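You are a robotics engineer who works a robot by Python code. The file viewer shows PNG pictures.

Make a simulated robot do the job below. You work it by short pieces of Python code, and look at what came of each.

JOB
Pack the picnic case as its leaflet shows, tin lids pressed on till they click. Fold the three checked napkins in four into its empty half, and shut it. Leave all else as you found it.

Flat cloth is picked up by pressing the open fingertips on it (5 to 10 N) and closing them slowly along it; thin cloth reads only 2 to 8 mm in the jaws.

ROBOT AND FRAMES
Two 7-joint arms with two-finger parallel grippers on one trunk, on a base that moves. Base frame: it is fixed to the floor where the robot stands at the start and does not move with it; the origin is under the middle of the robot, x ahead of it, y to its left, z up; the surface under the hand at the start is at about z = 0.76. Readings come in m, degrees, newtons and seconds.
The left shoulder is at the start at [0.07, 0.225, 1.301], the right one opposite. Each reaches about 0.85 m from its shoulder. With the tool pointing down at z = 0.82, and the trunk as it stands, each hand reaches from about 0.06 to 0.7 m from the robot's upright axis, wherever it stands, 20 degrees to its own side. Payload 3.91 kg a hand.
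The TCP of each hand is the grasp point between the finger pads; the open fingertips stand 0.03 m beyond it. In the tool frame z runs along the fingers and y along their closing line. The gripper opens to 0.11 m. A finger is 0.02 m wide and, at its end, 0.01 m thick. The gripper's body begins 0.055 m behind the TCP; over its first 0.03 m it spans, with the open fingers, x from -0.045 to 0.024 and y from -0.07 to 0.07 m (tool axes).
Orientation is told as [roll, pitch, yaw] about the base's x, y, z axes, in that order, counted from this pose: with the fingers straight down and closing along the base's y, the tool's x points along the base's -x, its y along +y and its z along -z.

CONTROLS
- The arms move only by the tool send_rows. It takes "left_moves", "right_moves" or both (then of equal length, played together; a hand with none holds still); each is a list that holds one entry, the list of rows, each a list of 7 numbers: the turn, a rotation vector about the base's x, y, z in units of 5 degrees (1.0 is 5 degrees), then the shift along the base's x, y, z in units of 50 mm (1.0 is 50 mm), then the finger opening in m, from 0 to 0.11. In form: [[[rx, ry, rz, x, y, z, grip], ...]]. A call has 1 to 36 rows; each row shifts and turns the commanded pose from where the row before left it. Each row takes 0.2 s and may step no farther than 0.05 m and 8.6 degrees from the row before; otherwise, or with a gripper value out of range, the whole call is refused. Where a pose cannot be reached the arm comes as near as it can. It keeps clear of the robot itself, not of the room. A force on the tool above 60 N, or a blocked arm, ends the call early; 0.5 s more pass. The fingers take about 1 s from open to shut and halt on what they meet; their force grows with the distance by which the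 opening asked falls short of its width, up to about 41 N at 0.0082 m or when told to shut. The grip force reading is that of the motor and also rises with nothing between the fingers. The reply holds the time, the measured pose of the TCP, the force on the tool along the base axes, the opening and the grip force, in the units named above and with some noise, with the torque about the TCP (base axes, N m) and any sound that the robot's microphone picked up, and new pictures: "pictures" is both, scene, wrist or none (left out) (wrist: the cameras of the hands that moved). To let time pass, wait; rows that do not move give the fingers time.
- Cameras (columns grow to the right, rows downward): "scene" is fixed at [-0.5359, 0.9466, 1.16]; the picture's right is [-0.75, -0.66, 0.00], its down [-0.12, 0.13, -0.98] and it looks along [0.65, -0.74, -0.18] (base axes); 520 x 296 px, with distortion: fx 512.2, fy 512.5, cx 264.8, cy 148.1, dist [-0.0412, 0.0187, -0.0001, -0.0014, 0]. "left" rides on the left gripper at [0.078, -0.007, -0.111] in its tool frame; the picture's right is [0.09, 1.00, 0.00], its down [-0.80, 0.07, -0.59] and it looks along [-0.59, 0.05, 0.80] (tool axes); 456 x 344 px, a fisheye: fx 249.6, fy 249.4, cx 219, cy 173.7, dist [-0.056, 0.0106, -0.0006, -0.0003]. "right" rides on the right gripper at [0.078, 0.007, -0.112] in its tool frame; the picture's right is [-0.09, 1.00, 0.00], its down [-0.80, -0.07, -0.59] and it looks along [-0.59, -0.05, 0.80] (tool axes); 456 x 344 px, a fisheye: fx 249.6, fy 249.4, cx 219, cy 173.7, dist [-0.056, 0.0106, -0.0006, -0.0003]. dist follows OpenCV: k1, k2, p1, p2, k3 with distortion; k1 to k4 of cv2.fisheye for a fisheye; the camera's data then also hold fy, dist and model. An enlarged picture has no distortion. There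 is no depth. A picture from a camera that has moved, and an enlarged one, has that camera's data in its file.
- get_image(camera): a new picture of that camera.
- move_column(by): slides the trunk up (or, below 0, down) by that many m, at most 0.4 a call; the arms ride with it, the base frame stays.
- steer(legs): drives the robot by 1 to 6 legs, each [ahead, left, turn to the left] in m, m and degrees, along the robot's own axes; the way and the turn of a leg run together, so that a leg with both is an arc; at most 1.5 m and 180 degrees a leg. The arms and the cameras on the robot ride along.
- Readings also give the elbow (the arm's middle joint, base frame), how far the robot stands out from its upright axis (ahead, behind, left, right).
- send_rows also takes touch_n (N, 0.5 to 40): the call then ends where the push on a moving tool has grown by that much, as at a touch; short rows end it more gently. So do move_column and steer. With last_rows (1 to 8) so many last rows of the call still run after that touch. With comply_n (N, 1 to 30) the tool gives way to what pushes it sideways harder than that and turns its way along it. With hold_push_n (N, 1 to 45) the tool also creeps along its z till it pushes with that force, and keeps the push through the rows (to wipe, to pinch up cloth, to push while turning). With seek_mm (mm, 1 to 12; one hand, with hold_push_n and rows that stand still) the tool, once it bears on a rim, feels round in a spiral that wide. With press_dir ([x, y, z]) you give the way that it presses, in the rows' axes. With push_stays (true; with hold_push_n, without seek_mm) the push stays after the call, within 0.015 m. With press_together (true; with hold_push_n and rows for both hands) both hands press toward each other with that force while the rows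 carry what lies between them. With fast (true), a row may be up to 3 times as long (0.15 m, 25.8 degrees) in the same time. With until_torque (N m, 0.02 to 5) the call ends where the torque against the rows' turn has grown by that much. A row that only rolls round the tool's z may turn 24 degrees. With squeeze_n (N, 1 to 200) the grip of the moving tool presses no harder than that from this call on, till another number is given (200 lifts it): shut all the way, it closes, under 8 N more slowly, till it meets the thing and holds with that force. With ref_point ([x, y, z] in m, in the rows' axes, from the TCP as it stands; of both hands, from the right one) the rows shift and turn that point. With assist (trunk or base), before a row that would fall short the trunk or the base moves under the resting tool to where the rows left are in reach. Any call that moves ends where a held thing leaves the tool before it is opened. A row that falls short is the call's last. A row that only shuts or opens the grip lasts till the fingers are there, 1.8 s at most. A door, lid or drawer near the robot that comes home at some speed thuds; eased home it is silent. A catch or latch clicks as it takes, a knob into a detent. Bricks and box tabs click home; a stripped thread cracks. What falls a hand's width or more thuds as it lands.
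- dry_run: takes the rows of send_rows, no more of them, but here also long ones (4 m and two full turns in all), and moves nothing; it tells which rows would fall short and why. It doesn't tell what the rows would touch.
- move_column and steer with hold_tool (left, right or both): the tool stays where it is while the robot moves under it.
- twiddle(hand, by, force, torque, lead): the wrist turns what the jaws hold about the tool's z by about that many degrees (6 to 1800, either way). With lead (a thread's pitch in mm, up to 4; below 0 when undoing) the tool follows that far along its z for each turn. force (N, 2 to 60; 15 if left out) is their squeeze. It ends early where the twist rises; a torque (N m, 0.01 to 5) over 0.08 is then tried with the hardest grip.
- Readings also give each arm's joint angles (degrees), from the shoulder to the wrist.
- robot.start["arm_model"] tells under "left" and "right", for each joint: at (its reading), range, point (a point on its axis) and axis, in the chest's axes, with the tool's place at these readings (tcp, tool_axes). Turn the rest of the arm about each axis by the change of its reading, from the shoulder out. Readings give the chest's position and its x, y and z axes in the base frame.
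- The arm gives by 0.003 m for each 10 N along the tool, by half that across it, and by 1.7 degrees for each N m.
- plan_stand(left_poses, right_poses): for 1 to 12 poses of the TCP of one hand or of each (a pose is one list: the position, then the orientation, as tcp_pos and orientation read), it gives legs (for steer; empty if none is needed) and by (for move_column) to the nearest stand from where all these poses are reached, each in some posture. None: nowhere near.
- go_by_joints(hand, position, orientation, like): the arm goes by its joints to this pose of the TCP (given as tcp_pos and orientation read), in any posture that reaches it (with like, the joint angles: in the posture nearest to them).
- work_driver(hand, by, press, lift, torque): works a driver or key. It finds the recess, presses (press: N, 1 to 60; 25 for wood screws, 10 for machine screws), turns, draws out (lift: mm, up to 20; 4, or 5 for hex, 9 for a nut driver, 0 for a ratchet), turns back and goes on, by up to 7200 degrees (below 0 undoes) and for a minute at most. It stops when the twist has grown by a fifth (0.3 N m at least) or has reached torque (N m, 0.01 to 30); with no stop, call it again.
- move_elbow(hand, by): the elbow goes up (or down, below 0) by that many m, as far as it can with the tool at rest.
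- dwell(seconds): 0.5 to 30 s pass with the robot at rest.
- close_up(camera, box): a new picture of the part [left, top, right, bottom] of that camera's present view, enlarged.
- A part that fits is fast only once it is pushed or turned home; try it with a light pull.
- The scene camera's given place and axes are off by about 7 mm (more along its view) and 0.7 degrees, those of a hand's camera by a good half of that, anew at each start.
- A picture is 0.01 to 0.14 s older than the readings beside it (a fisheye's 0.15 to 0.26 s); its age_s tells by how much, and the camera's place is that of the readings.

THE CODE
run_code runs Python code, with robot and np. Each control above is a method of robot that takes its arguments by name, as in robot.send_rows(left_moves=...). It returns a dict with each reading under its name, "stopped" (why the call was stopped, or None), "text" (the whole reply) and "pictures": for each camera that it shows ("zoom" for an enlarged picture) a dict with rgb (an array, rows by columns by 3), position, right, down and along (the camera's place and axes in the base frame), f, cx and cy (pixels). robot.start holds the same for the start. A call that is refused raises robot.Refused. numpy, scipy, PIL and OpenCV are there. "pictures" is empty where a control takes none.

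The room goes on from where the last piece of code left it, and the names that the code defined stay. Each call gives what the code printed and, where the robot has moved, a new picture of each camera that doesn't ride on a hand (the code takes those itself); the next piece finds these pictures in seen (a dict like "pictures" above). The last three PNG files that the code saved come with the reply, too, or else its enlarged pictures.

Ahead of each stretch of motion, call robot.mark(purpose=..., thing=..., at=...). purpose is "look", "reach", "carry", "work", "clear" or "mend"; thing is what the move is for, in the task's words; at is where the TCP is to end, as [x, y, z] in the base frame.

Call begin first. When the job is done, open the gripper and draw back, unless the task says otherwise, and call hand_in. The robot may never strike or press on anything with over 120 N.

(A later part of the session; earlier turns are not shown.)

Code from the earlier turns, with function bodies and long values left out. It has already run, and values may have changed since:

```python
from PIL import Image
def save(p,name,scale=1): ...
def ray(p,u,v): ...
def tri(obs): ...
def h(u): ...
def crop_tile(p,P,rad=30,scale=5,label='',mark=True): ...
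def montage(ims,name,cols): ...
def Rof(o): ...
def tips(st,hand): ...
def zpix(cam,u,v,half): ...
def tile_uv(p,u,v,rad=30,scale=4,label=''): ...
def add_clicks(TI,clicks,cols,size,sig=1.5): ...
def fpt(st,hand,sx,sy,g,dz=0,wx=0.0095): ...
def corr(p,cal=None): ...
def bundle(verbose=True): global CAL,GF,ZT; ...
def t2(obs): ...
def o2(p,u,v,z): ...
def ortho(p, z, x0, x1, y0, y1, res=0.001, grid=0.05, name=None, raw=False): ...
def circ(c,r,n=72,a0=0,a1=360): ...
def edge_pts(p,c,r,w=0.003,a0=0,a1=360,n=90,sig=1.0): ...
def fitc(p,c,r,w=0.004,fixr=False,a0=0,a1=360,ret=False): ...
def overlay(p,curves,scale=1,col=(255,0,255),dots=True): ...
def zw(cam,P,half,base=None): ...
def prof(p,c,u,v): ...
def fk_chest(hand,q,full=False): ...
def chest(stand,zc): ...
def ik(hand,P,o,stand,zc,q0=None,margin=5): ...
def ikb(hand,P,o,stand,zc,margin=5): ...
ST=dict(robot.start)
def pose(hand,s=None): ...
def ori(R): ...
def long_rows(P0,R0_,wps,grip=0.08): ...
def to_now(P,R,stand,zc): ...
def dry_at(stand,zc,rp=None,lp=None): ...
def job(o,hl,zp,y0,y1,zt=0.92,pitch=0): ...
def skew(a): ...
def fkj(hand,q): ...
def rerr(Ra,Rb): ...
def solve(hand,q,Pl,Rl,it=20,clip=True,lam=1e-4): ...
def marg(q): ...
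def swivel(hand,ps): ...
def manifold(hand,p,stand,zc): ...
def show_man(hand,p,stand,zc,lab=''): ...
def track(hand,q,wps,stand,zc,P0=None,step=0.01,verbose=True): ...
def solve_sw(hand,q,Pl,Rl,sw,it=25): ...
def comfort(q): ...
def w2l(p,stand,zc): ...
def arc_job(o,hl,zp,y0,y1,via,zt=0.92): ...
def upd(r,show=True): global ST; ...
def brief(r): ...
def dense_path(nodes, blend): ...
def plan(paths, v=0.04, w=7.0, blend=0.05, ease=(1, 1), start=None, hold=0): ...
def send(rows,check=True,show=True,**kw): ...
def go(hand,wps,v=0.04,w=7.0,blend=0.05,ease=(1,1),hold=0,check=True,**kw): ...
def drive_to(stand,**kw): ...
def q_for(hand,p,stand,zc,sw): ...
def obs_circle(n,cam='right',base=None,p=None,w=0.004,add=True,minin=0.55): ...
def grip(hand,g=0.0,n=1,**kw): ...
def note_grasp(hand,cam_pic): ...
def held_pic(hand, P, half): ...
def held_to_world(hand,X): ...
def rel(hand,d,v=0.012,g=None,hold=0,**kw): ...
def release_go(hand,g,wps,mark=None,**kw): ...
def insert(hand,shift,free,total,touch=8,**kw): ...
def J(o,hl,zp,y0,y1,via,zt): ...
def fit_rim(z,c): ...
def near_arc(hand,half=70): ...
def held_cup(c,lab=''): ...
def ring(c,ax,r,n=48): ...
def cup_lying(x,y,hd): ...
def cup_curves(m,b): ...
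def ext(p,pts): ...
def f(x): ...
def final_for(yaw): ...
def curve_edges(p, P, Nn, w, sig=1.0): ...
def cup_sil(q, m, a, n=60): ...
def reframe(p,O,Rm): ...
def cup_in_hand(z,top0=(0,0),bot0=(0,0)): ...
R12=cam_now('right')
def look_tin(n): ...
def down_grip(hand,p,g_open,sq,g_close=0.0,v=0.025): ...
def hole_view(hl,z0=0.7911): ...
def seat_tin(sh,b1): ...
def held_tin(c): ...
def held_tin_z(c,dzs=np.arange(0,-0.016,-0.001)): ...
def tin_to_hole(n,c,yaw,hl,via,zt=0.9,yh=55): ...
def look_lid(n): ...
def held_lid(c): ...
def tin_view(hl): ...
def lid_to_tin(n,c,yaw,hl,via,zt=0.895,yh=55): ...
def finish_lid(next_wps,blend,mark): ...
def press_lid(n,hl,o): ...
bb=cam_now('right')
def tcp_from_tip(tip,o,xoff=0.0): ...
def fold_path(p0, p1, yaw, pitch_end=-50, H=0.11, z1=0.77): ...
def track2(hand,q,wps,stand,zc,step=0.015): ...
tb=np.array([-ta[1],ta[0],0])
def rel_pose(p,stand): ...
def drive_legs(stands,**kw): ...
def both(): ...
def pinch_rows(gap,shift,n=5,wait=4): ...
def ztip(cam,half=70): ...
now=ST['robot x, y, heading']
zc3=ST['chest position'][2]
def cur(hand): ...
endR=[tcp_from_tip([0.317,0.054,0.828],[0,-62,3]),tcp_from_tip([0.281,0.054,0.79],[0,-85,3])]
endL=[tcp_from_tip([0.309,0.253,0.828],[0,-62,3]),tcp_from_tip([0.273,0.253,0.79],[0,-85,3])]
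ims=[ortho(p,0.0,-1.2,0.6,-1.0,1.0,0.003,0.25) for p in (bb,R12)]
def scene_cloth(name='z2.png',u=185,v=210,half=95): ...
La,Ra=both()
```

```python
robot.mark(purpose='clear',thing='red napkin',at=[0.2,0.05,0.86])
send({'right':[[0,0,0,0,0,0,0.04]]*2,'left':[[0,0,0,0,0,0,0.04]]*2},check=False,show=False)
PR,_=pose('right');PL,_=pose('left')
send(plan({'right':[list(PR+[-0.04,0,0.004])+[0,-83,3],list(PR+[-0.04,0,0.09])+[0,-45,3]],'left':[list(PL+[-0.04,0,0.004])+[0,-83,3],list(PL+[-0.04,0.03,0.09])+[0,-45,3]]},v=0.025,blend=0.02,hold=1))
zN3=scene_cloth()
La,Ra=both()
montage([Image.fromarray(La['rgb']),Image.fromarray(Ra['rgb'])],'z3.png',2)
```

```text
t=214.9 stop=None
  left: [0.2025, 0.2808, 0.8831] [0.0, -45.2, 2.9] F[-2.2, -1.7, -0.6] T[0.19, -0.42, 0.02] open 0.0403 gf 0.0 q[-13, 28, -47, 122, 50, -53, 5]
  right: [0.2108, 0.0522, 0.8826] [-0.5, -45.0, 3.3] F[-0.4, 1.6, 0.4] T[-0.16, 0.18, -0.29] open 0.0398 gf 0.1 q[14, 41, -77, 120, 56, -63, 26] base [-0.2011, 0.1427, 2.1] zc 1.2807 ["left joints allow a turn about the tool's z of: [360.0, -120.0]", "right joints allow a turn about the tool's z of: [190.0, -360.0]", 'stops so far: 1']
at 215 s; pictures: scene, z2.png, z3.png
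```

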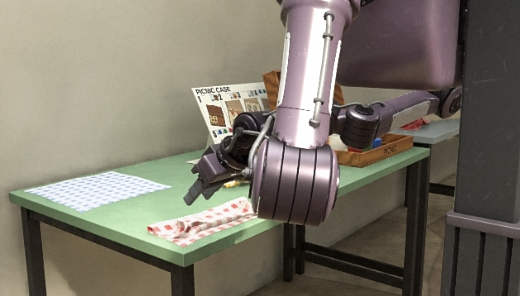

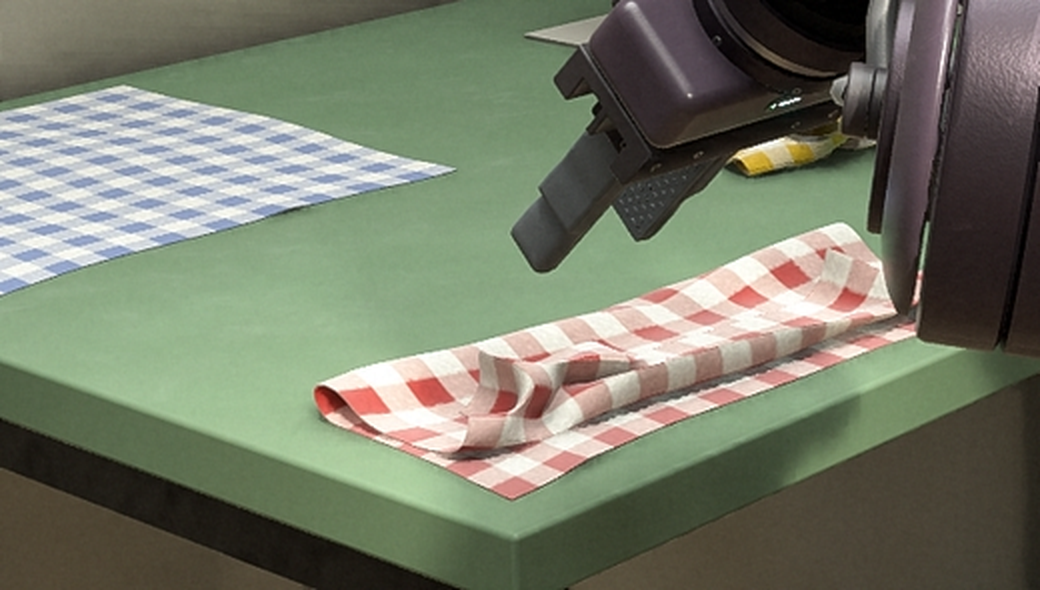

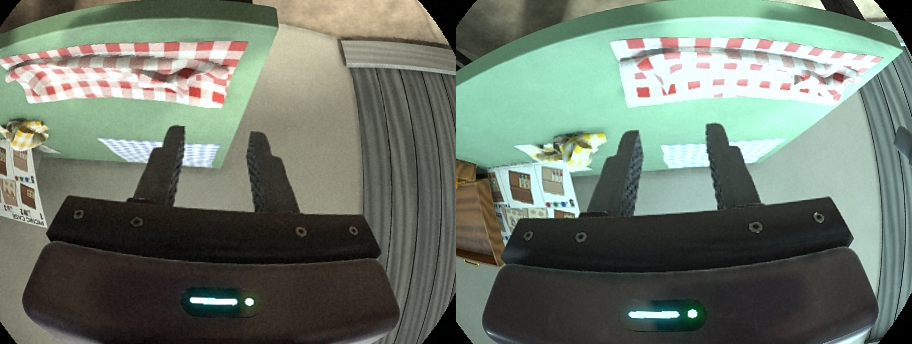

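```python
zl=zw('left',[0.31,0.23,0.77],65,La);zr=zw('right',[0.31,0.07,0.77],65,Ra)
montage([Image.fromarray(zl['rgb']).rotate(180),Image.fromarray(zr['rgb']).rotate(180)],'t.png',2)
Image.open('t.png').resize((1368,684),Image.LANCZOS).save('z1.png')
s1=zpix('scene',178,226,43);save(s1,'z2.png',2)
montage([ortho(zl,0.768,0.22,0.42,0.15,0.33,0.0003,0.02),ortho(zr,0.768,0.22,0.42,-0.02,0.16,0.0003,0.02)],'z3.png',2)
```

```text
at 215 s; pictures: z1.png, z2.png, z3.png
```

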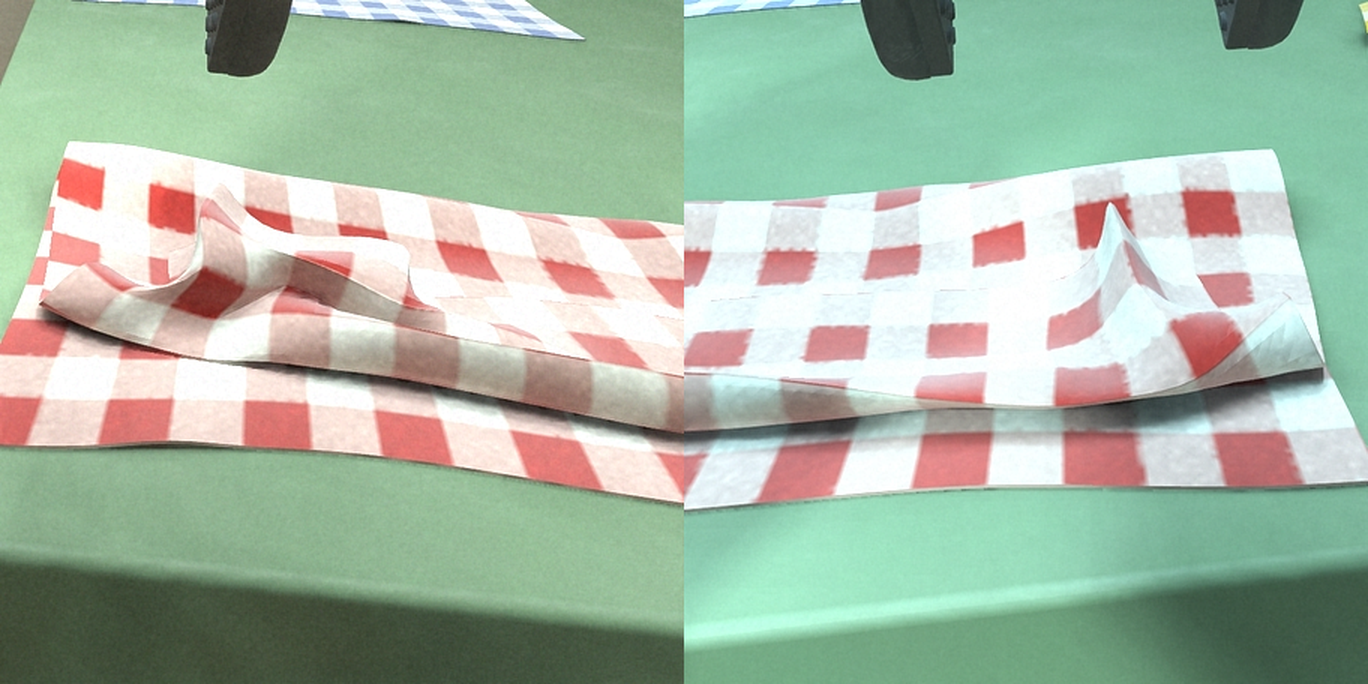

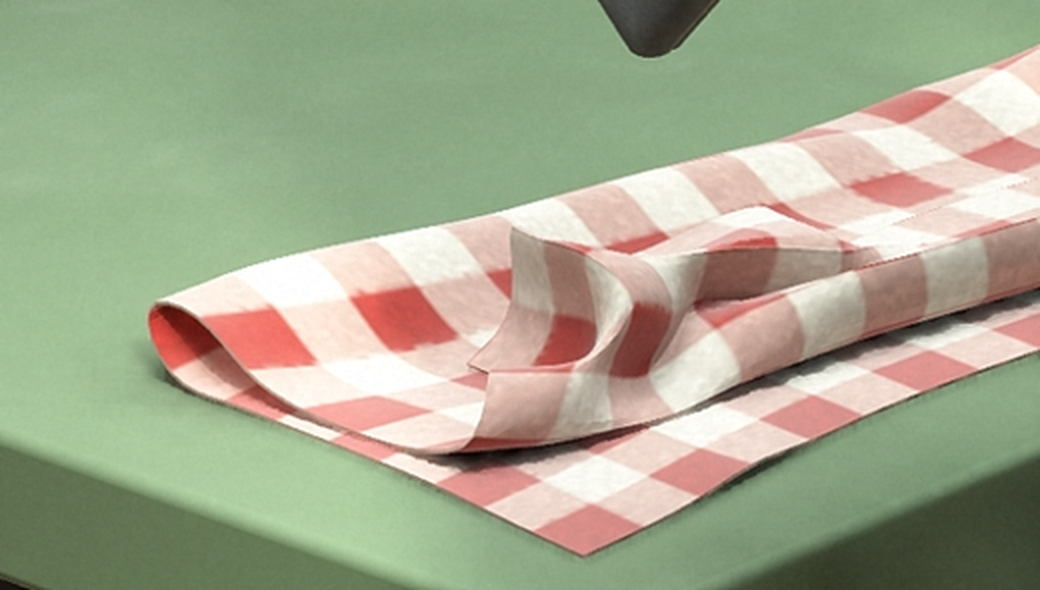

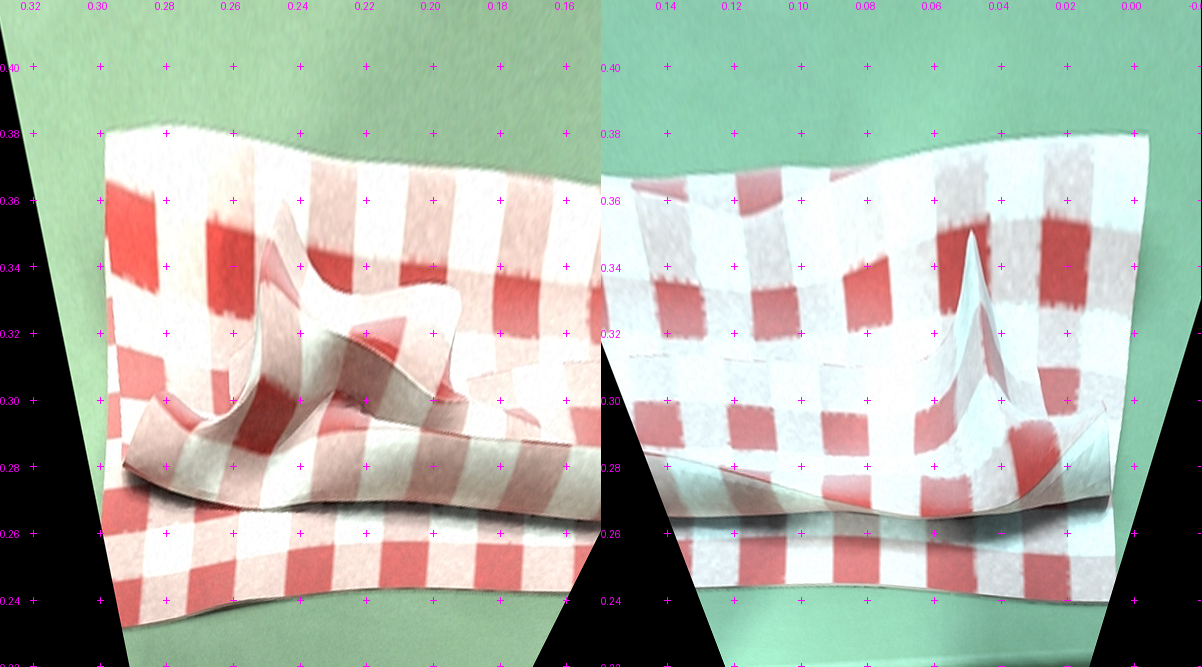

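```python
def unrot(u,v,s=1.5): return 455-((u+.5)/s-.5),455-((v+.5)/s-.5)
print('left apex',tri([(corr(zl),*unrot(217,183)),(corr(s1),h(513),h(226))]))
print('left corner',tri([(corr(zl),*unrot(130,292)),(corr(s1),h(470),h(364))]))
print('left side kink',tri([(corr(zl),*unrot(88,263)),(corr(s1),h(489),h(372))]))
print('right apex',tri([(corr(zr),*unrot(1110-684,203)),(corr(zN3),h(831),h(249))]))
zr2_=zw('left',[0.31,0.05,0.78],25,La);zl2_=zw('right',[0.31,0.25,0.78],25,Ra)
s2=zpix('scene',240,208,43)
montage([Image.fromarray(zr2_['rgb']),Image.fromarray(zl2_['rgb']),Image.fromarray(s2['rgb'])],'z1.png',3)
```

```text
left apex (array([0.3253, 0.2488, 0.7848]), array([0.0005, 0.0005]))
left corner (array([0.3065, 0.272 , 0.7645]), array([0.0054, 0.0054]))
left side kink (array([0.2917, 0.2825, 0.7743]), array([0.0003, 0.0003]))
right apex (array([0.3181, 0.0494, 0.7838]), array([0.0004, 0.0004]))
at 215 s; pictures: z1.png
```

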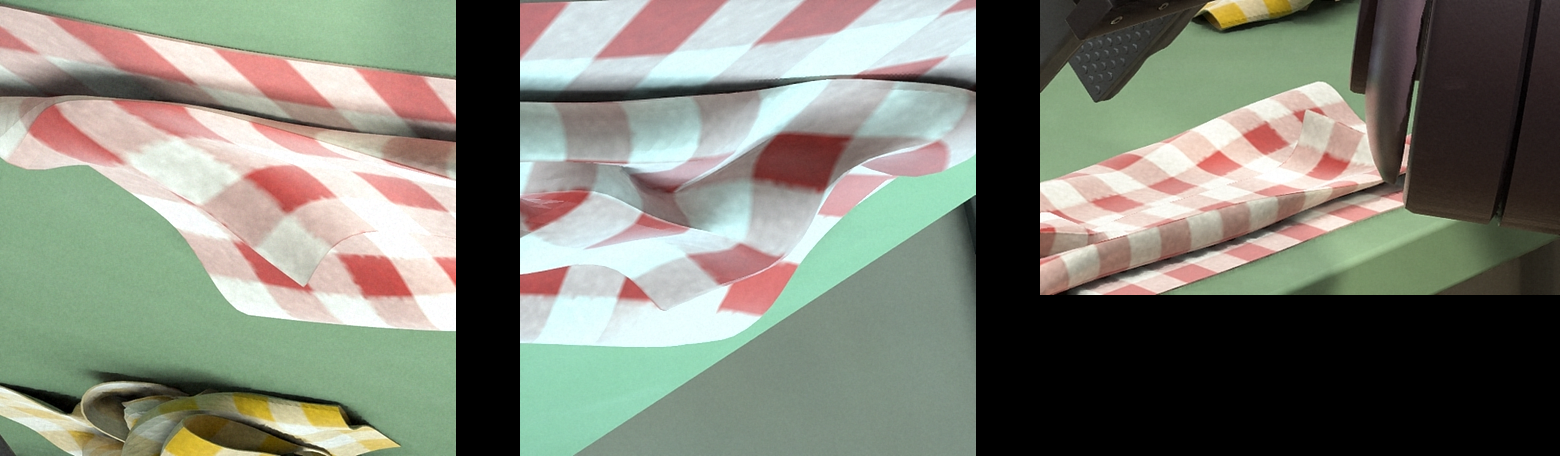

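```python
now=ST['robot x, y, heading'];zc3=ST['chest position'][2]
gR=tcp_from_tip([0.311,0.0485,0.770],[0,-20,3]);gL=tcp_from_tip([0.317,0.2485,0.770],[0,-20,3])
def pair(x,z,pitch,yc=0.15,half=0.099,yaw=3):
    b=np.array([-np.sin(np.radians(yaw)),np.cos(np.radians(yaw))]);c=np.array([x,yc])
    return tcp_from_tip(list(c-b*half)+[z],[0,pitch,yaw]),tcp_from_tip(list(c+b*half)+[z],[0,pitch,yaw])
def zip2(L): return {'right':[a for a,b in L],'left':[b for a,b in L]}
lift=[pair(0.37,0.88,-45),pair(0.45,1.0,-65),pair(0.48,1.075,-70)]
lay=[pair(0.42,1.02,-70),pair(0.275,0.90,-50),pair(0.35,0.85,-25),pair(0.40,0.765,0)]
pp=zip2([(gR,gL)]+lift+lay)
print(dry_at(now,zc3,pp['right'],pp['left'])['text'])
for h_ in pp: track(h_,ST[h_+'_joint angles'],pp[h_],now,zc3)
```

```text
every row is in reach
[  0.3    0.05   0.8    0.   -20.     3.  ] err 0 marg 24 sw 14 [  4.  10. -24.  93. -10. -73.  34.] [-0.08 -0.12  0.99]
[  0.35   0.05   0.9    0.   -45.     3.  ] err 0 marg 34 sw 33 [ 11.  25. -40. 104.   9. -62.  37.] [-0.05 -0.19  1.01]
[  0.43   0.05   1.01   0.   -65.     3.  ] err 0 marg 39 sw 40 [ 23.  28. -46. 104.  22. -53.  33.] [ 0.   -0.2   1.04]
[  0.46   0.05   1.09   0.   -70.     3.  ] err 0 marg 40 sw 40 [ 29.  27. -42. 104.  18. -56.  32.] [ 0.03 -0.19  1.05]
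[  0.4    0.05   1.03   0.   -70.     3.  ] err 0 marg 34 sw 44 [ 22.  33. -53. 110.  35. -52.  28.] [-0.01 -0.22  1.05]
[  0.26   0.05   0.92   0.   -50.     3.  ] err 0 marg 24 sw 43 [ 10.  39. -63. 120.  47. -61.  24.] [-0.07 -0.25  1.04]
[  0.34   0.05   0.88   0.   -25.     3.  ] err 0 marg 25 sw 11 [  8.   7. -22.  98.  -2. -80.  24.] [-0.06 -0.1   0.99]
[0.41 0.05 0.8  0.   0.   3.  ] err 0 marg 17 sw 2 [ 34.  -6.  -9.  48.  -6. -83.  16.] [ 0.06 -0.04  1.05]
[  0.31   0.25   0.8    0.   -20.     3.  ] err 0 marg 23 sw 4 [  6.   1. -27.  87.  20. -73.   8.] [-0.09  0.37  0.98]
[  0.34   0.25   0.9    0.   -45.     3.  ] err 0 marg 25 sw 17 [  8.  12. -40. 101.  33. -61.  10.] [-0.09  0.43  0.99]
[  0.42   0.25   1.01   0.   -65.     3.  ] err 0 marg 35 sw 22 [ 19.  13. -42. 100.  38. -51.   9.] [-0.03  0.43  1.01]
[  0.45   0.25   1.09   0.   -70.     3.  ] err 0 marg 34 sw 23 [ 26.  11. -41. 100.  37. -53.   6.] [0.   0.42 1.02]
[  0.39   0.25   1.03   0.   -70.     3.  ] err 0 marg 35 sw 25 [ 16.  16. -47. 107.  46. -48.   5.] [-0.05  0.45  1.  ]
[  0.25   0.25   0.92   0.   -50.     3.  ] err 0 marg 24 sw 21 [  0.  22. -55. 117.  60. -56.  -2.] [-0.13  0.47  1.  ]
[  0.33   0.25   0.88   0.   -25.     3.  ] err 0 marg 25 sw 7 [ 11.   2. -31.  94.  33. -79.  -1.] [-0.07  0.38  0.99]
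[0.39 0.25 0.8  0.   0.   3.  ] err 0 marg 11 sw -9 [ 36. -12. -11.  44.  20. -81.  -3.] [0.05 0.31 1.06]
at 215 s; pictures: scene
```

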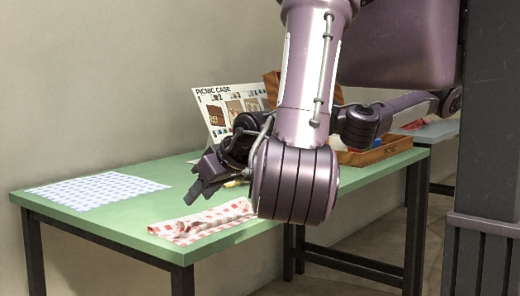

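```python
robot.mark(purpose='mend',thing='red napkin: turned-back edge',at=gR[:3])
up=np.array([0,0,0.04,0,0,0])
send(plan({'right':[list(np.array(gR)+up)+[0.034],gR],'left':[list(np.array(gL)+up)+[0.034],gL]},v=0.03,blend=0.025,hold=1))
montage([Image.fromarray(ztip('left')['rgb']),Image.fromarray(ztip('right')['rgb'])],'z1.png',2)
zN3=scene_cloth('z2.png',205,218,65)
```

```text
t=217.3 stop=None
  left: [0.3068, 0.2486, 0.7976] [0.2, -20.0, 3.1] F[0.4, -0.1, 0.6] T[0.04, 0.0, 0.08] open 0.0351 gf 0.0 q[5, 1, -27, 88, 24, -73, 4]
  right: [0.3005, 0.0481, 0.7987] [0.3, -19.8, 2.8] F[0.5, 0.5, 1.6] T[-0.11, 0.1, -0.23] open 0.0338 gf 0.1 q[3, 9, -24, 94, -6, -74, 30] base [-0.2011, 0.1426, 2.1] zc 1.2806 ["left joints allow a turn about the tool's z of: [340.0, -40.0]", "right joints allow a turn about the tool's z of: [100.0, -340.0]", 'stops so far: 1']
at 217 s; pictures: scene, z1.png, z2.png
```

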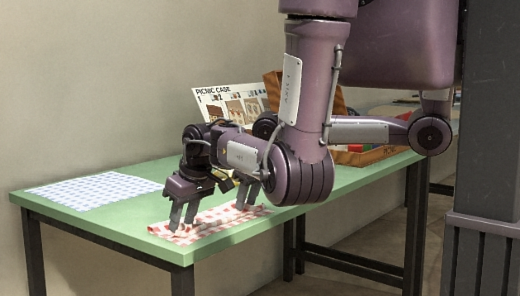

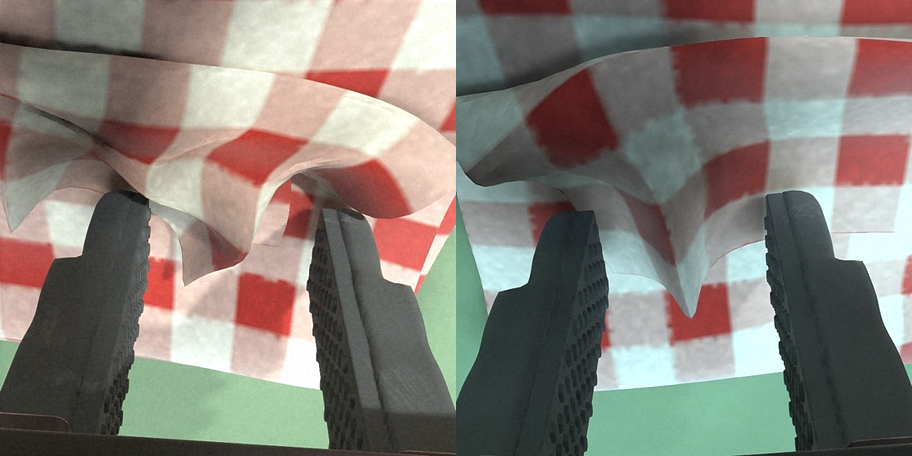

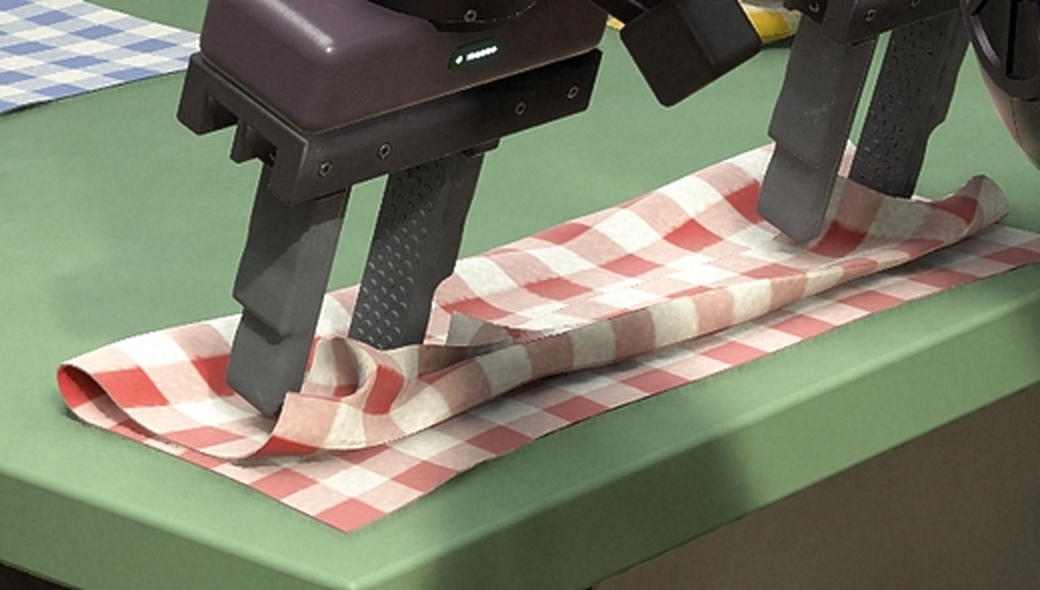

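```python
send({h_:[[0,0,0,0,0,0,0.017],[0,0,0,0,0,0,0.0],[0,0,0,0,0,0,0.0]] for h_ in('right','left')},check=False,squeeze_n=200)
assert ST['left_opening']>0.001 and ST['right_opening']>0.001
r=send(plan(zip2(lift),v=0.028,w=6,blend=0.08,hold=3))
zN3=scene_cloth('z2.png',170,150,140)
La,Ra=both()
montage([Image.fromarray(La['rgb']),Image.fromarray(Ra['rgb'])],'z3.png',2)
```

```text
t=218.9 stop=None
  left: [0.3065, 0.248, 0.7982] [0.2, -19.8, 3.1] F[0.5, 0.6, 0.1] T[-0.01, -0.05, -0.01] open 0.0018 gf 41.1 q[5, 1, -27, 88, 24, -73, 4]
  right: [0.2998, 0.0478, 0.7993] [0.3, -19.6, 2.8] F[1.4, 1.3, 0.5] T[-0.08, 0.15, -0.35] open 0.0021 gf 26.0 q[3, 9, -24, 94, -6, -74, 30] base [-0.2011, 0.1427, 2.1] zc 1.2806 ["left joints allow a turn about the tool's z of: [340.0, -40.0]", "right joints allow a turn about the tool's z of: [100.0, -340.0]", 'stops so far: 1']
t=222.4 stop=None
  left: [0.4473, 0.247, 1.0853] [0.1, -70.2, 2.8] F[-1.6, -1.6, -0.3] T[0.0, -0.15, 0.05] open 0.0018 gf 41.1 q[23, 8, -38, 101, 38, -52, 2]
  right: [0.4581, 0.0497, 1.0851] [-0.2, -70.2, 3.2] F[-1.7, 2.1, -1.0] T[-0.12, -0.13, -0.26] open 0.0021 gf 26.6 q[28, 26, -42, 105, 21, -56, 29] base [-0.2011, 0.1427, 2.1] zc 1.2809 ["left joints allow a turn about the tool's z of: [350.0, -40.0]", "right joints allow a turn about the tool's z of: [90.0, -340.0]", 'stops so far: 1']
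at 225 s; pictures: scene, z2.png, z3.png
```

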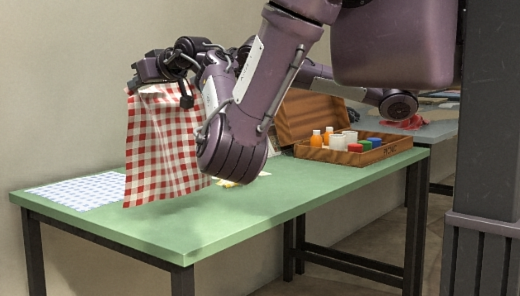

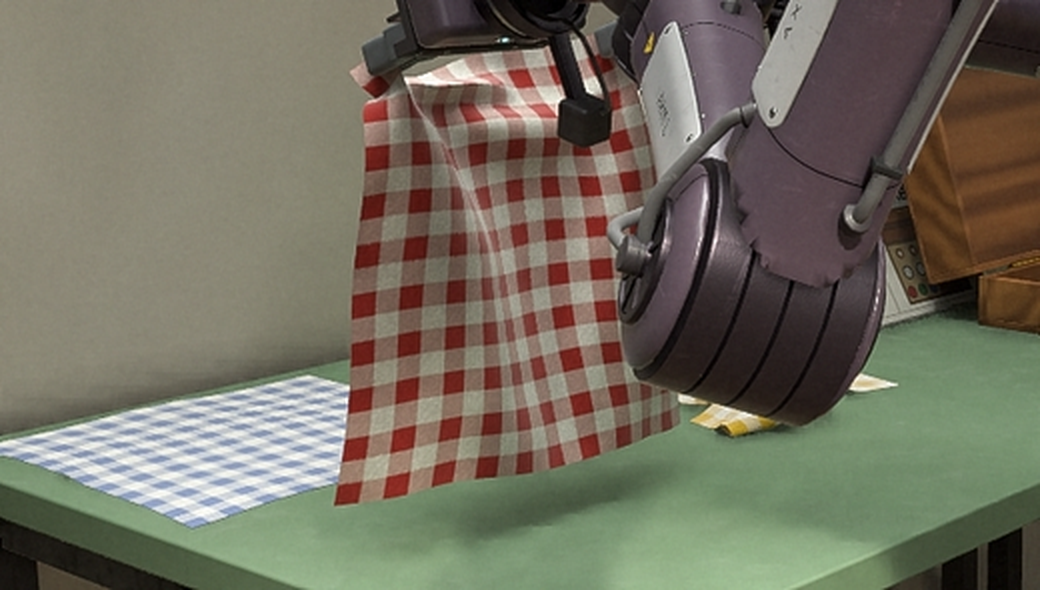

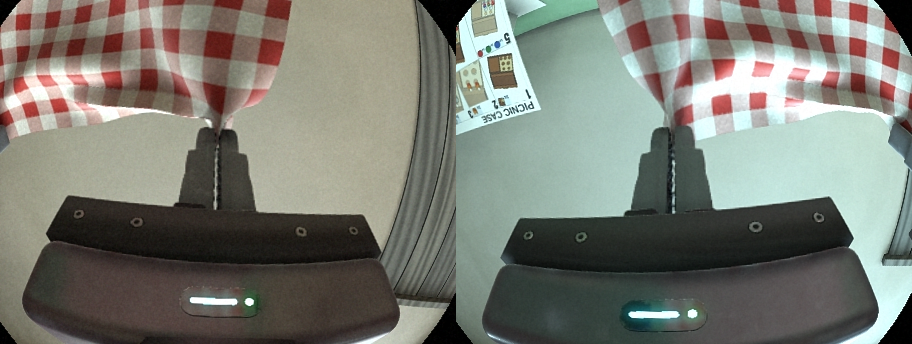

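```python
def on_y(p,u,v,y):
    q=corr(p);w=ray(q,h(u),h(v));return q['position']+w*(y-q['position'][1])/w[1]
for y in (0.29,0.30): print(on_y(zN3,336,505,y))
for y in (0.0,0.01): print(on_y(zN3,679,428,y))
# come down with the free edge trailing
lay1=[pair(0.475,1.055,-70),pair(0.42,1.025,-70),pair(0.36,0.985,-65),pair(0.305,0.925,-55)]
r=send(plan(zip2(lay1),v=0.022,w=6,blend=0.03,hold=1))
zN3=scene_cloth('z2.png',180,185,110)
La,Ra=both()
montage([Image.fromarray(La['rgb']),Image.fromarray(Ra['rgb'])],'z3.png',2)
ortho(zN3,0.7605,0.2,0.6,-0.05,0.36,0.0006,0.05,name='z1.png')
```

```text
[0.4864 0.29   0.7934]
[0.4707 0.3    0.799 ]
[0.4762 0.     0.7861]
[0.4655 0.01   0.79  ]
t=227.9 stop=None
  left: [0.2752, 0.2476, 0.942] [0.1, -54.9, 3.1] F[1.0, -1.3, -0.2] T[0.11, -0.11, 0.07] open 0.0018 gf 40.7 q[-1, 18, -50, 117, 57, -51, -5]
  right: [0.2849, 0.0499, 0.9423] [0.1, -54.8, 2.8] F[-0.7, 0.4, 1.6] T[0.02, 0.28, -0.23] open 0.0021 gf 26.2 q[10, 36, -60, 120, 49, -58, 19] base [-0.2011, 0.1427, 2.1] zc 1.2808 ["left joints allow a turn about the tool's z of: [360.0, -100.0]", "right joints allow a turn about the tool's z of: [150.0, -360.0]", 'stops so far: 1']
at 228 s; pictures: scene, z2.png, z3.png, z1.png
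```

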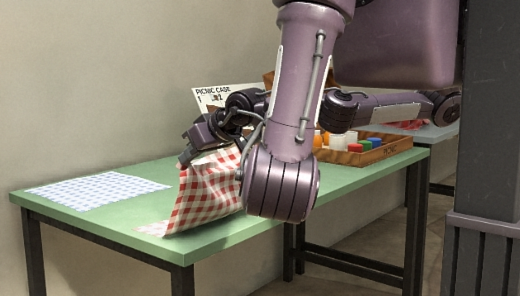

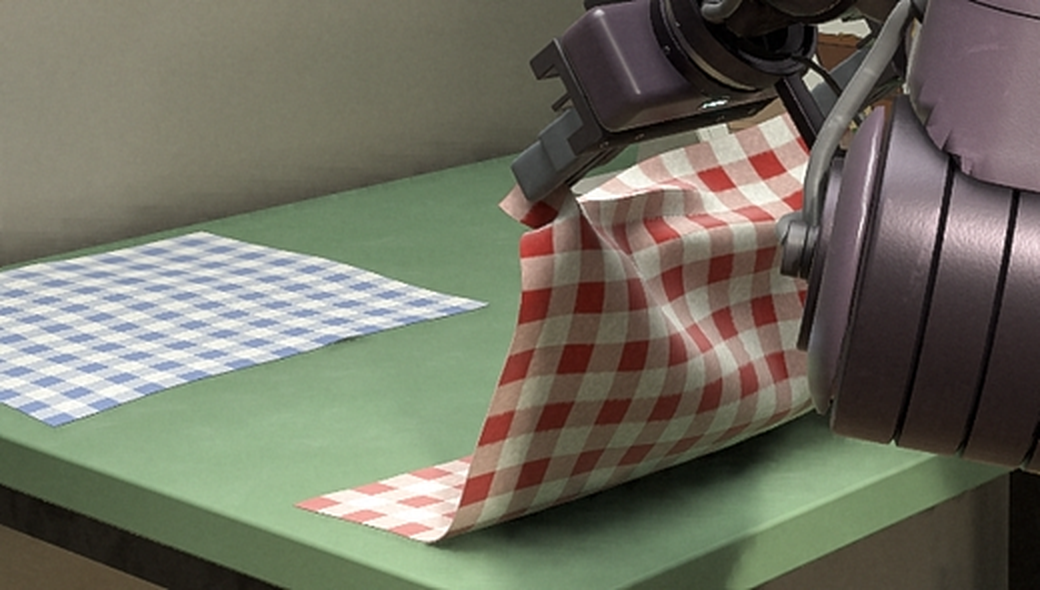

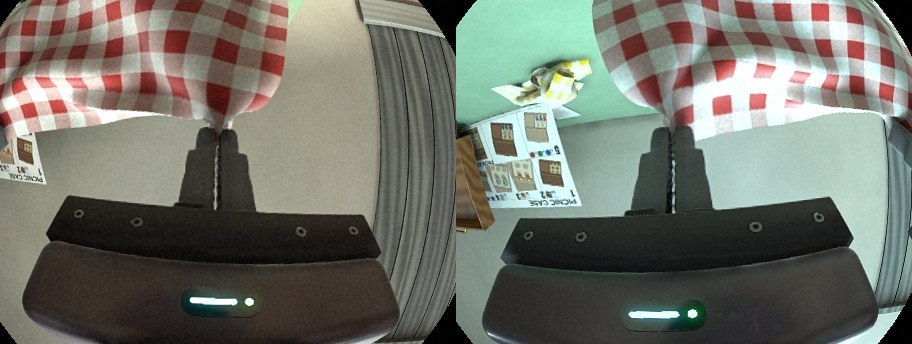

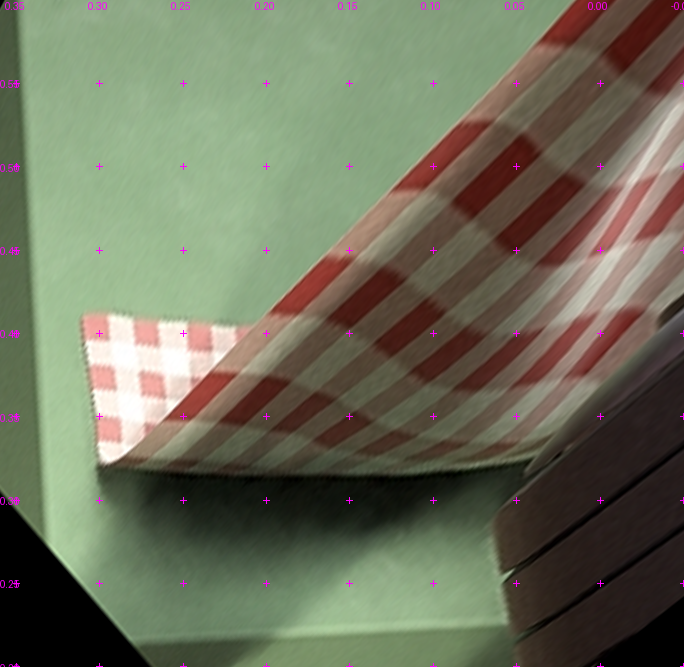

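```python
lay2=[pair(0.285,0.868,-45),pair(0.335,0.845,-30),pair(0.372,0.80,-15)]
robot.mark(purpose='work',thing='red napkin: first fold',at=pair(0.397,0.765,-5)[0][:3])
pp=zip2(lay2+[pair(0.397,0.763,-3)])
print(dry_at(ST['robot x, y, heading'],ST['chest position'][2],pp['right'],pp['left'])['text'])
track('left',ST['left_joint angles'],pp['left'],ST['robot x, y, heading'],ST['chest position'][2])
r=send(plan(zip2(lay2),v=0.02,w=6,blend=0.012,hold=1))
zN3=scene_cloth('z2.png',185,215,80)
La,Ra=both()
montage([Image.fromarray(La['rgb']),Image.fromarray(Ra['rgb'])],'z3.png',2)
montage([ortho(p,0.7605,0.2,0.5,-0.05,0.36,0.0007,0.05) for p in (La,Ra)],'z1.png',2)
```

```text
every row is in reach
[  0.26   0.25   0.89   0.   -45.     3.  ] err 0 marg 27 sw 14 [ -3.  17. -47. 112.  50. -57.  -0.] [-0.14  0.45  0.99]
[  0.31   0.25   0.87   0.   -30.     3.  ] err 0 marg 28 sw 8 [  6.   5. -34.  99.  35. -73.  -0.] [-0.09  0.39  0.98]
[  0.36   0.25   0.83   0.   -15.     3.  ] err 0 marg 18 sw -1 [ 17.  -5. -22.  77.  27. -80.  -3.] [-0.03  0.34  1.  ]
[ 0.39  0.25  0.79  0.   -3.    3.  ] err 0 marg 12 sw -7 [ 32. -11. -13.  50.  21. -80.  -3.] [0.04 0.32 1.04]
t=231.2 stop=None
  left: [0.3591, 0.2484, 0.8292] [-0.1, -15.3, 3.0] F[-1.0, -1.8, 0.1] T[0.29, -0.16, 0.24] open 0.0018 gf 40.4 q[16, -5, -22, 79, 26, -80, -2]
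  right: [0.3705, 0.0501, 0.8287] [0.2, -15.4, 3.1] F[-1.1, -0.8, 1.4] T[0.04, 0.06, -0.03] open 0.0021 gf 25.8 q[16, 0, -17, 81, -5, -81, 21] base [-0.2011, 0.1427, 2.1] zc 1.2806 ["left joints allow a turn about the tool's z of: [340.0, -20.0]", "right joints allow a turn about the tool's z of: [90.0, -330.0]", 'stops so far: 1']
at 231 s; pictures: scene, z2.png, z3.png, z1.png
```

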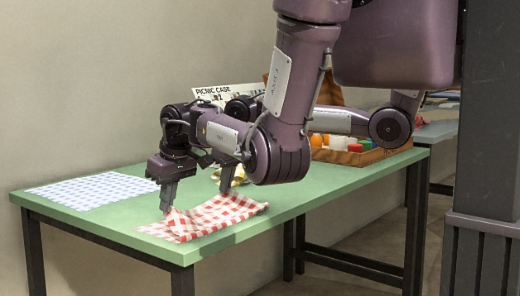

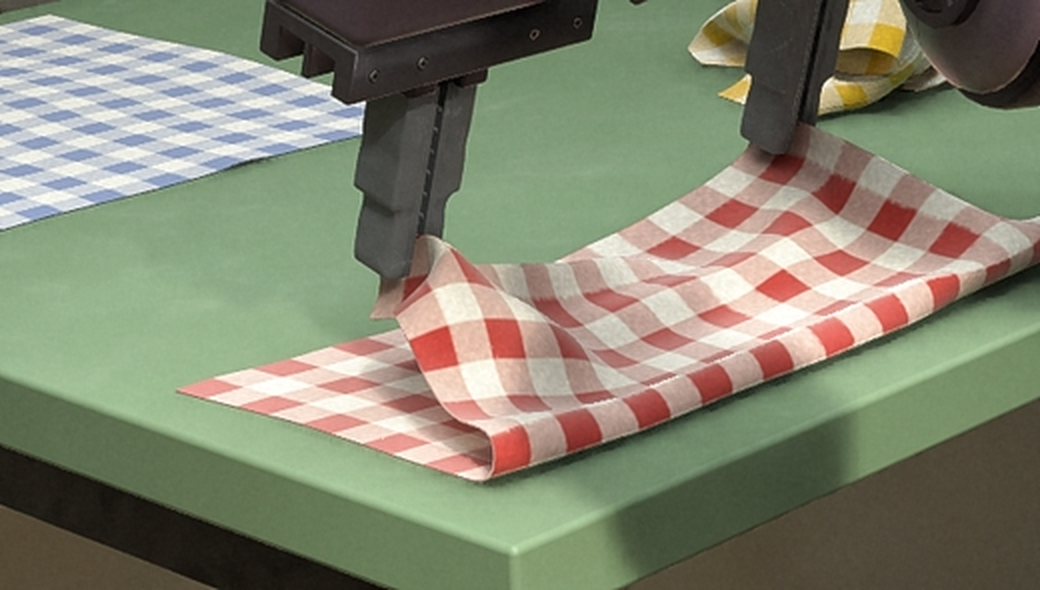

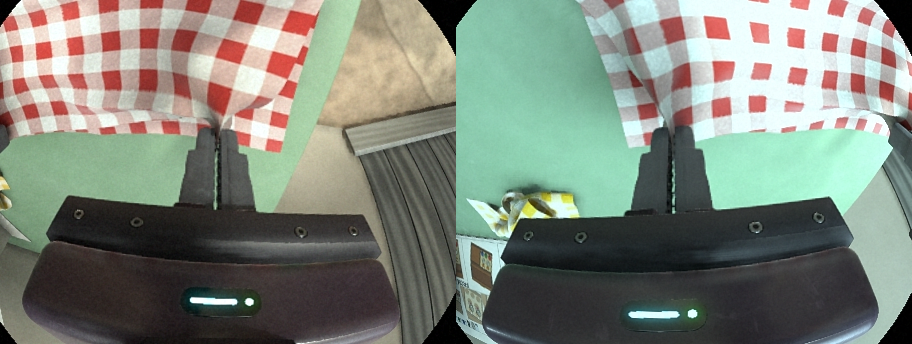

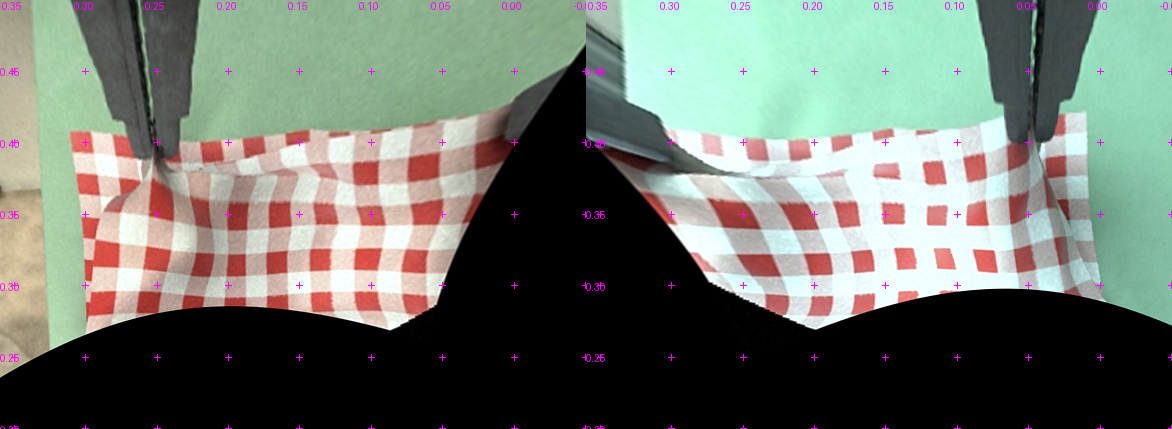

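```python
eR=tcp_from_tip([0.408,0.060,0.7665],[0,-5,3]);eL=tcp_from_tip([0.395,0.2595,0.7665],[0,-5,3])
r=send(plan({'right':[list(np.array(eR)+[-0.002,0,0.012,0,-2,0]),eR],'left':[list(np.array(eL)+[-0.002,0,0.012,0,-2,0]),eL]},v=0.014,blend=0.01,hold=1))
assert not r['stopped']
s_a=scene_cloth('z2.png',185,215,80)
def spread_rows(gap,shift,n=5,wait=4):
    rows=[[0,0,0,0,0,0,0.0]]*wait
    for k in range(1,n+1): rows.append([0,0,0,shift[0]/n/.05,shift[1]/n/.05,0,0.012+(gap-0.012)*(k-1)/(n-1)])
    rows+=[[0,0,0,0,0,0,gap]]
    return [[float(a) for a in r] for r in rows]
send({'right':spread_rows(0.042,-tb*0.02),'left':spread_rows(0.042,tb*0.02)},check=False,hold_push_n=4)
s_b=scene_cloth('z3.png',185,215,80)
montage([Image.fromarray(ztip('left')['rgb']),Image.fromarray(ztip('right')['rgb'])],'z1.png',2)
```

```text
t=232.8 stop=None
  left: [0.3927, 0.2592, 0.7986] [0.0, -4.9, 3.1] F[-1.7, 0.8, 4.7] T[0.01, -0.09, 0.1] open 0.0018 gf 41.4 q[29, -10, -13, 56, 20, -81, -3]
  right: [0.4046, 0.0602, 0.7965] [-0.2, -4.8, 3.1] F[-0.5, 0.0, 2.0] T[-0.02, -0.06, -0.13] open 0.0021 gf 26.5 q[30, -5, -13, 56, -6, -81, 18] base [-0.2011, 0.1427, 2.1] zc 1.2807 ["left joints allow a turn about the tool's z of: [330.0, -10.0]", "right joints allow a turn about the tool's z of: [70.0, -330.0]", 'stops so far: 1']
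t=235.3 stop=None
  left: [0.3918, 0.2794, 0.7925] [-0.2, -4.7, 3.0] F[-0.5, -0.6, 2.1] T[-0.02, -0.24, 0.0] open 0.0421 gf 0.1 q[28, -8, -11, 57, 19, -81, -4]
  right: [0.4067, 0.0399, 0.7936] [-0.1, -4.7, 3.2] F[-1.7, 1.7, 0.2] T[-0.31, -0.23, -0.3] open 0.0416 gf 0.0 q[30, -4, -11, 56, -7, -81, 17] base [-0.2011, 0.1427, 2.1] zc 1.2806 ["left joints allow a turn about the tool's z of: [330.0, -30.0]", "right joints allow a turn about the tool's z of: [80.0, -320.0]", 'stops so far: 1']
at 235 s; pictures: scene, z2.png, z3.png, z1.png
```

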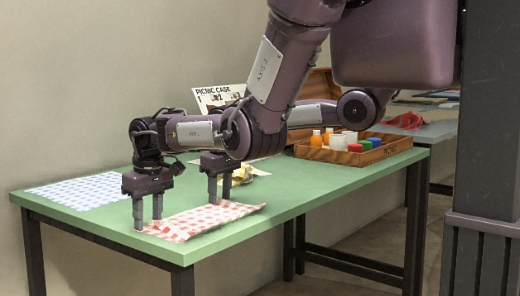

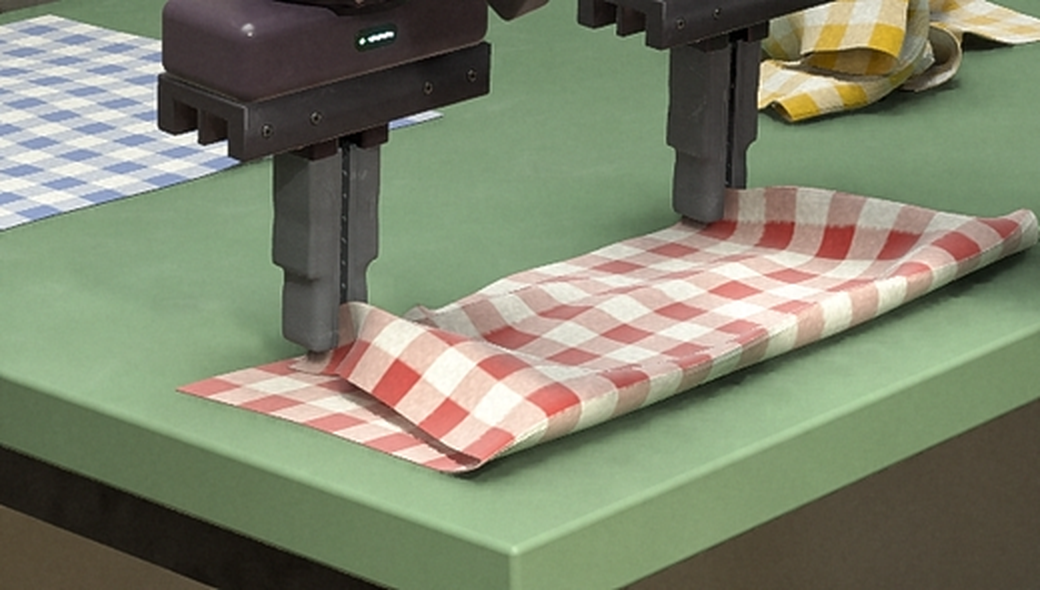

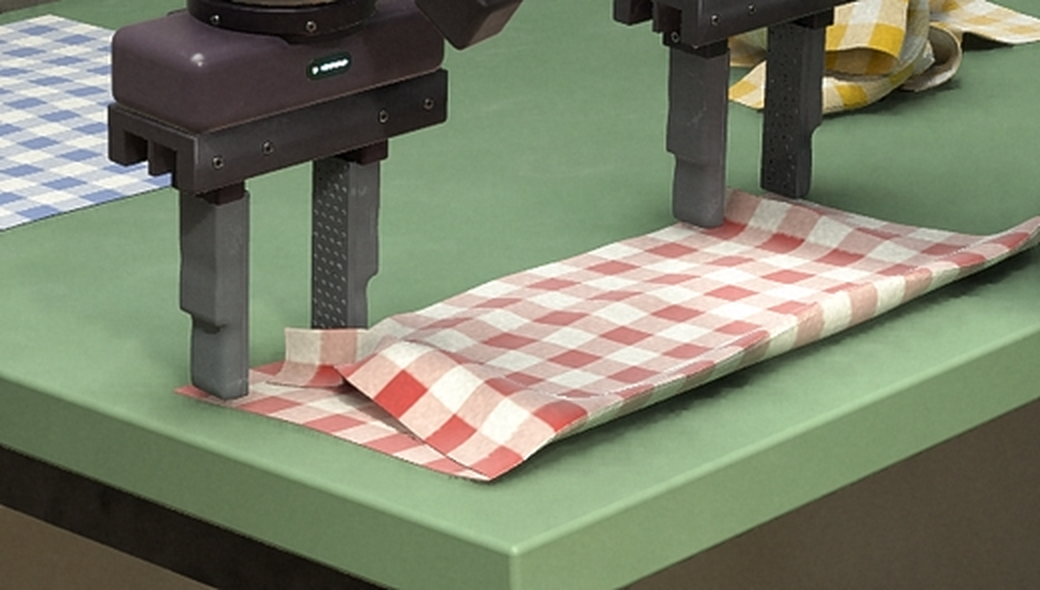

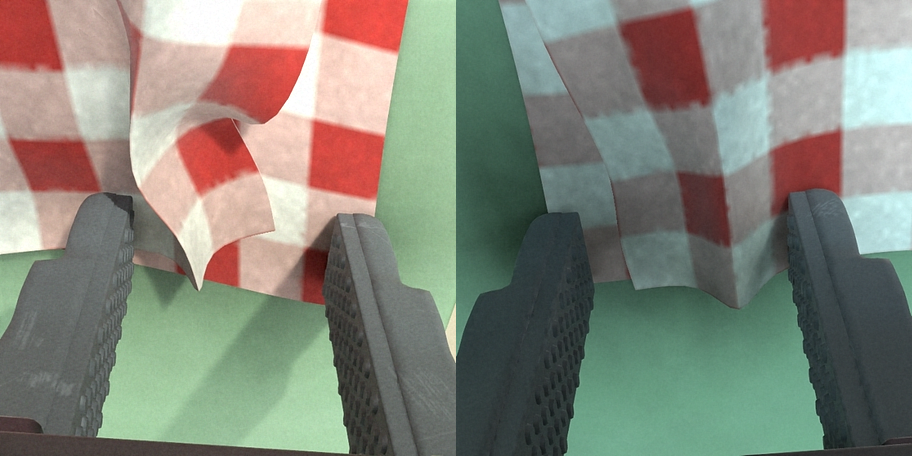

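```python
robot.mark(purpose='work',thing='red napkin: smooth the corners',at=[0.41,-0.01,0.83])
PR,_=pose('right');PL,_=pose('left')
def stroke(P,d,o):
    a=np.array([P[0],P[1],0.7955]);return [list(a)+o,list(a+d*0.048)+o,list(a+d*0.06+[0,0,0.06])+o]
r=send(plan({'right':stroke(PR,-tb,[0,-5,3]),'left':stroke(PL,tb,[0,-5,3])},v=0.013,blend=[0,0.002,0.008,0],hold=1))
s_b=scene_cloth('z3.png',185,215,80)
La,Ra=both()
montage([ortho(zw(c,[0.37,y,0.762],100,p),0.763,0.24,0.45,y0,y1,0.0004,0.02) for c,p,y,y0,y1 in (('left',La,0.26,0.14,0.34),('right',Ra,0.06,-0.03,0.17))],'z1.png',2)
```

```text
t=238.5 stop=None
  left: [0.3888, 0.3393, 0.855] [0.1, -5.0, 2.9] F[-1.1, -0.2, -0.3] T[0.02, -0.32, -0.18] open 0.0421 gf 0.1 q[26, -2, -9, 71, 18, -92, -8]
  right: [0.4089, -0.0189, 0.8556] [-0.1, -5.1, 2.8] F[0.1, -0.6, 0.4] T[0.1, 0.17, -0.1] open 0.0416 gf 0.1 q[27, -1, -3, 70, -11, -92, 13] base [-0.2011, 0.1427, 2.1] zc 1.2806 ["left joints allow a turn about the tool's z of: [280.0, -140.0]", "right joints allow a turn about the tool's z of: [200.0, -270.0]", 'stops so far: 1']
at 239 s; pictures: scene, z3.png, z1.png
```

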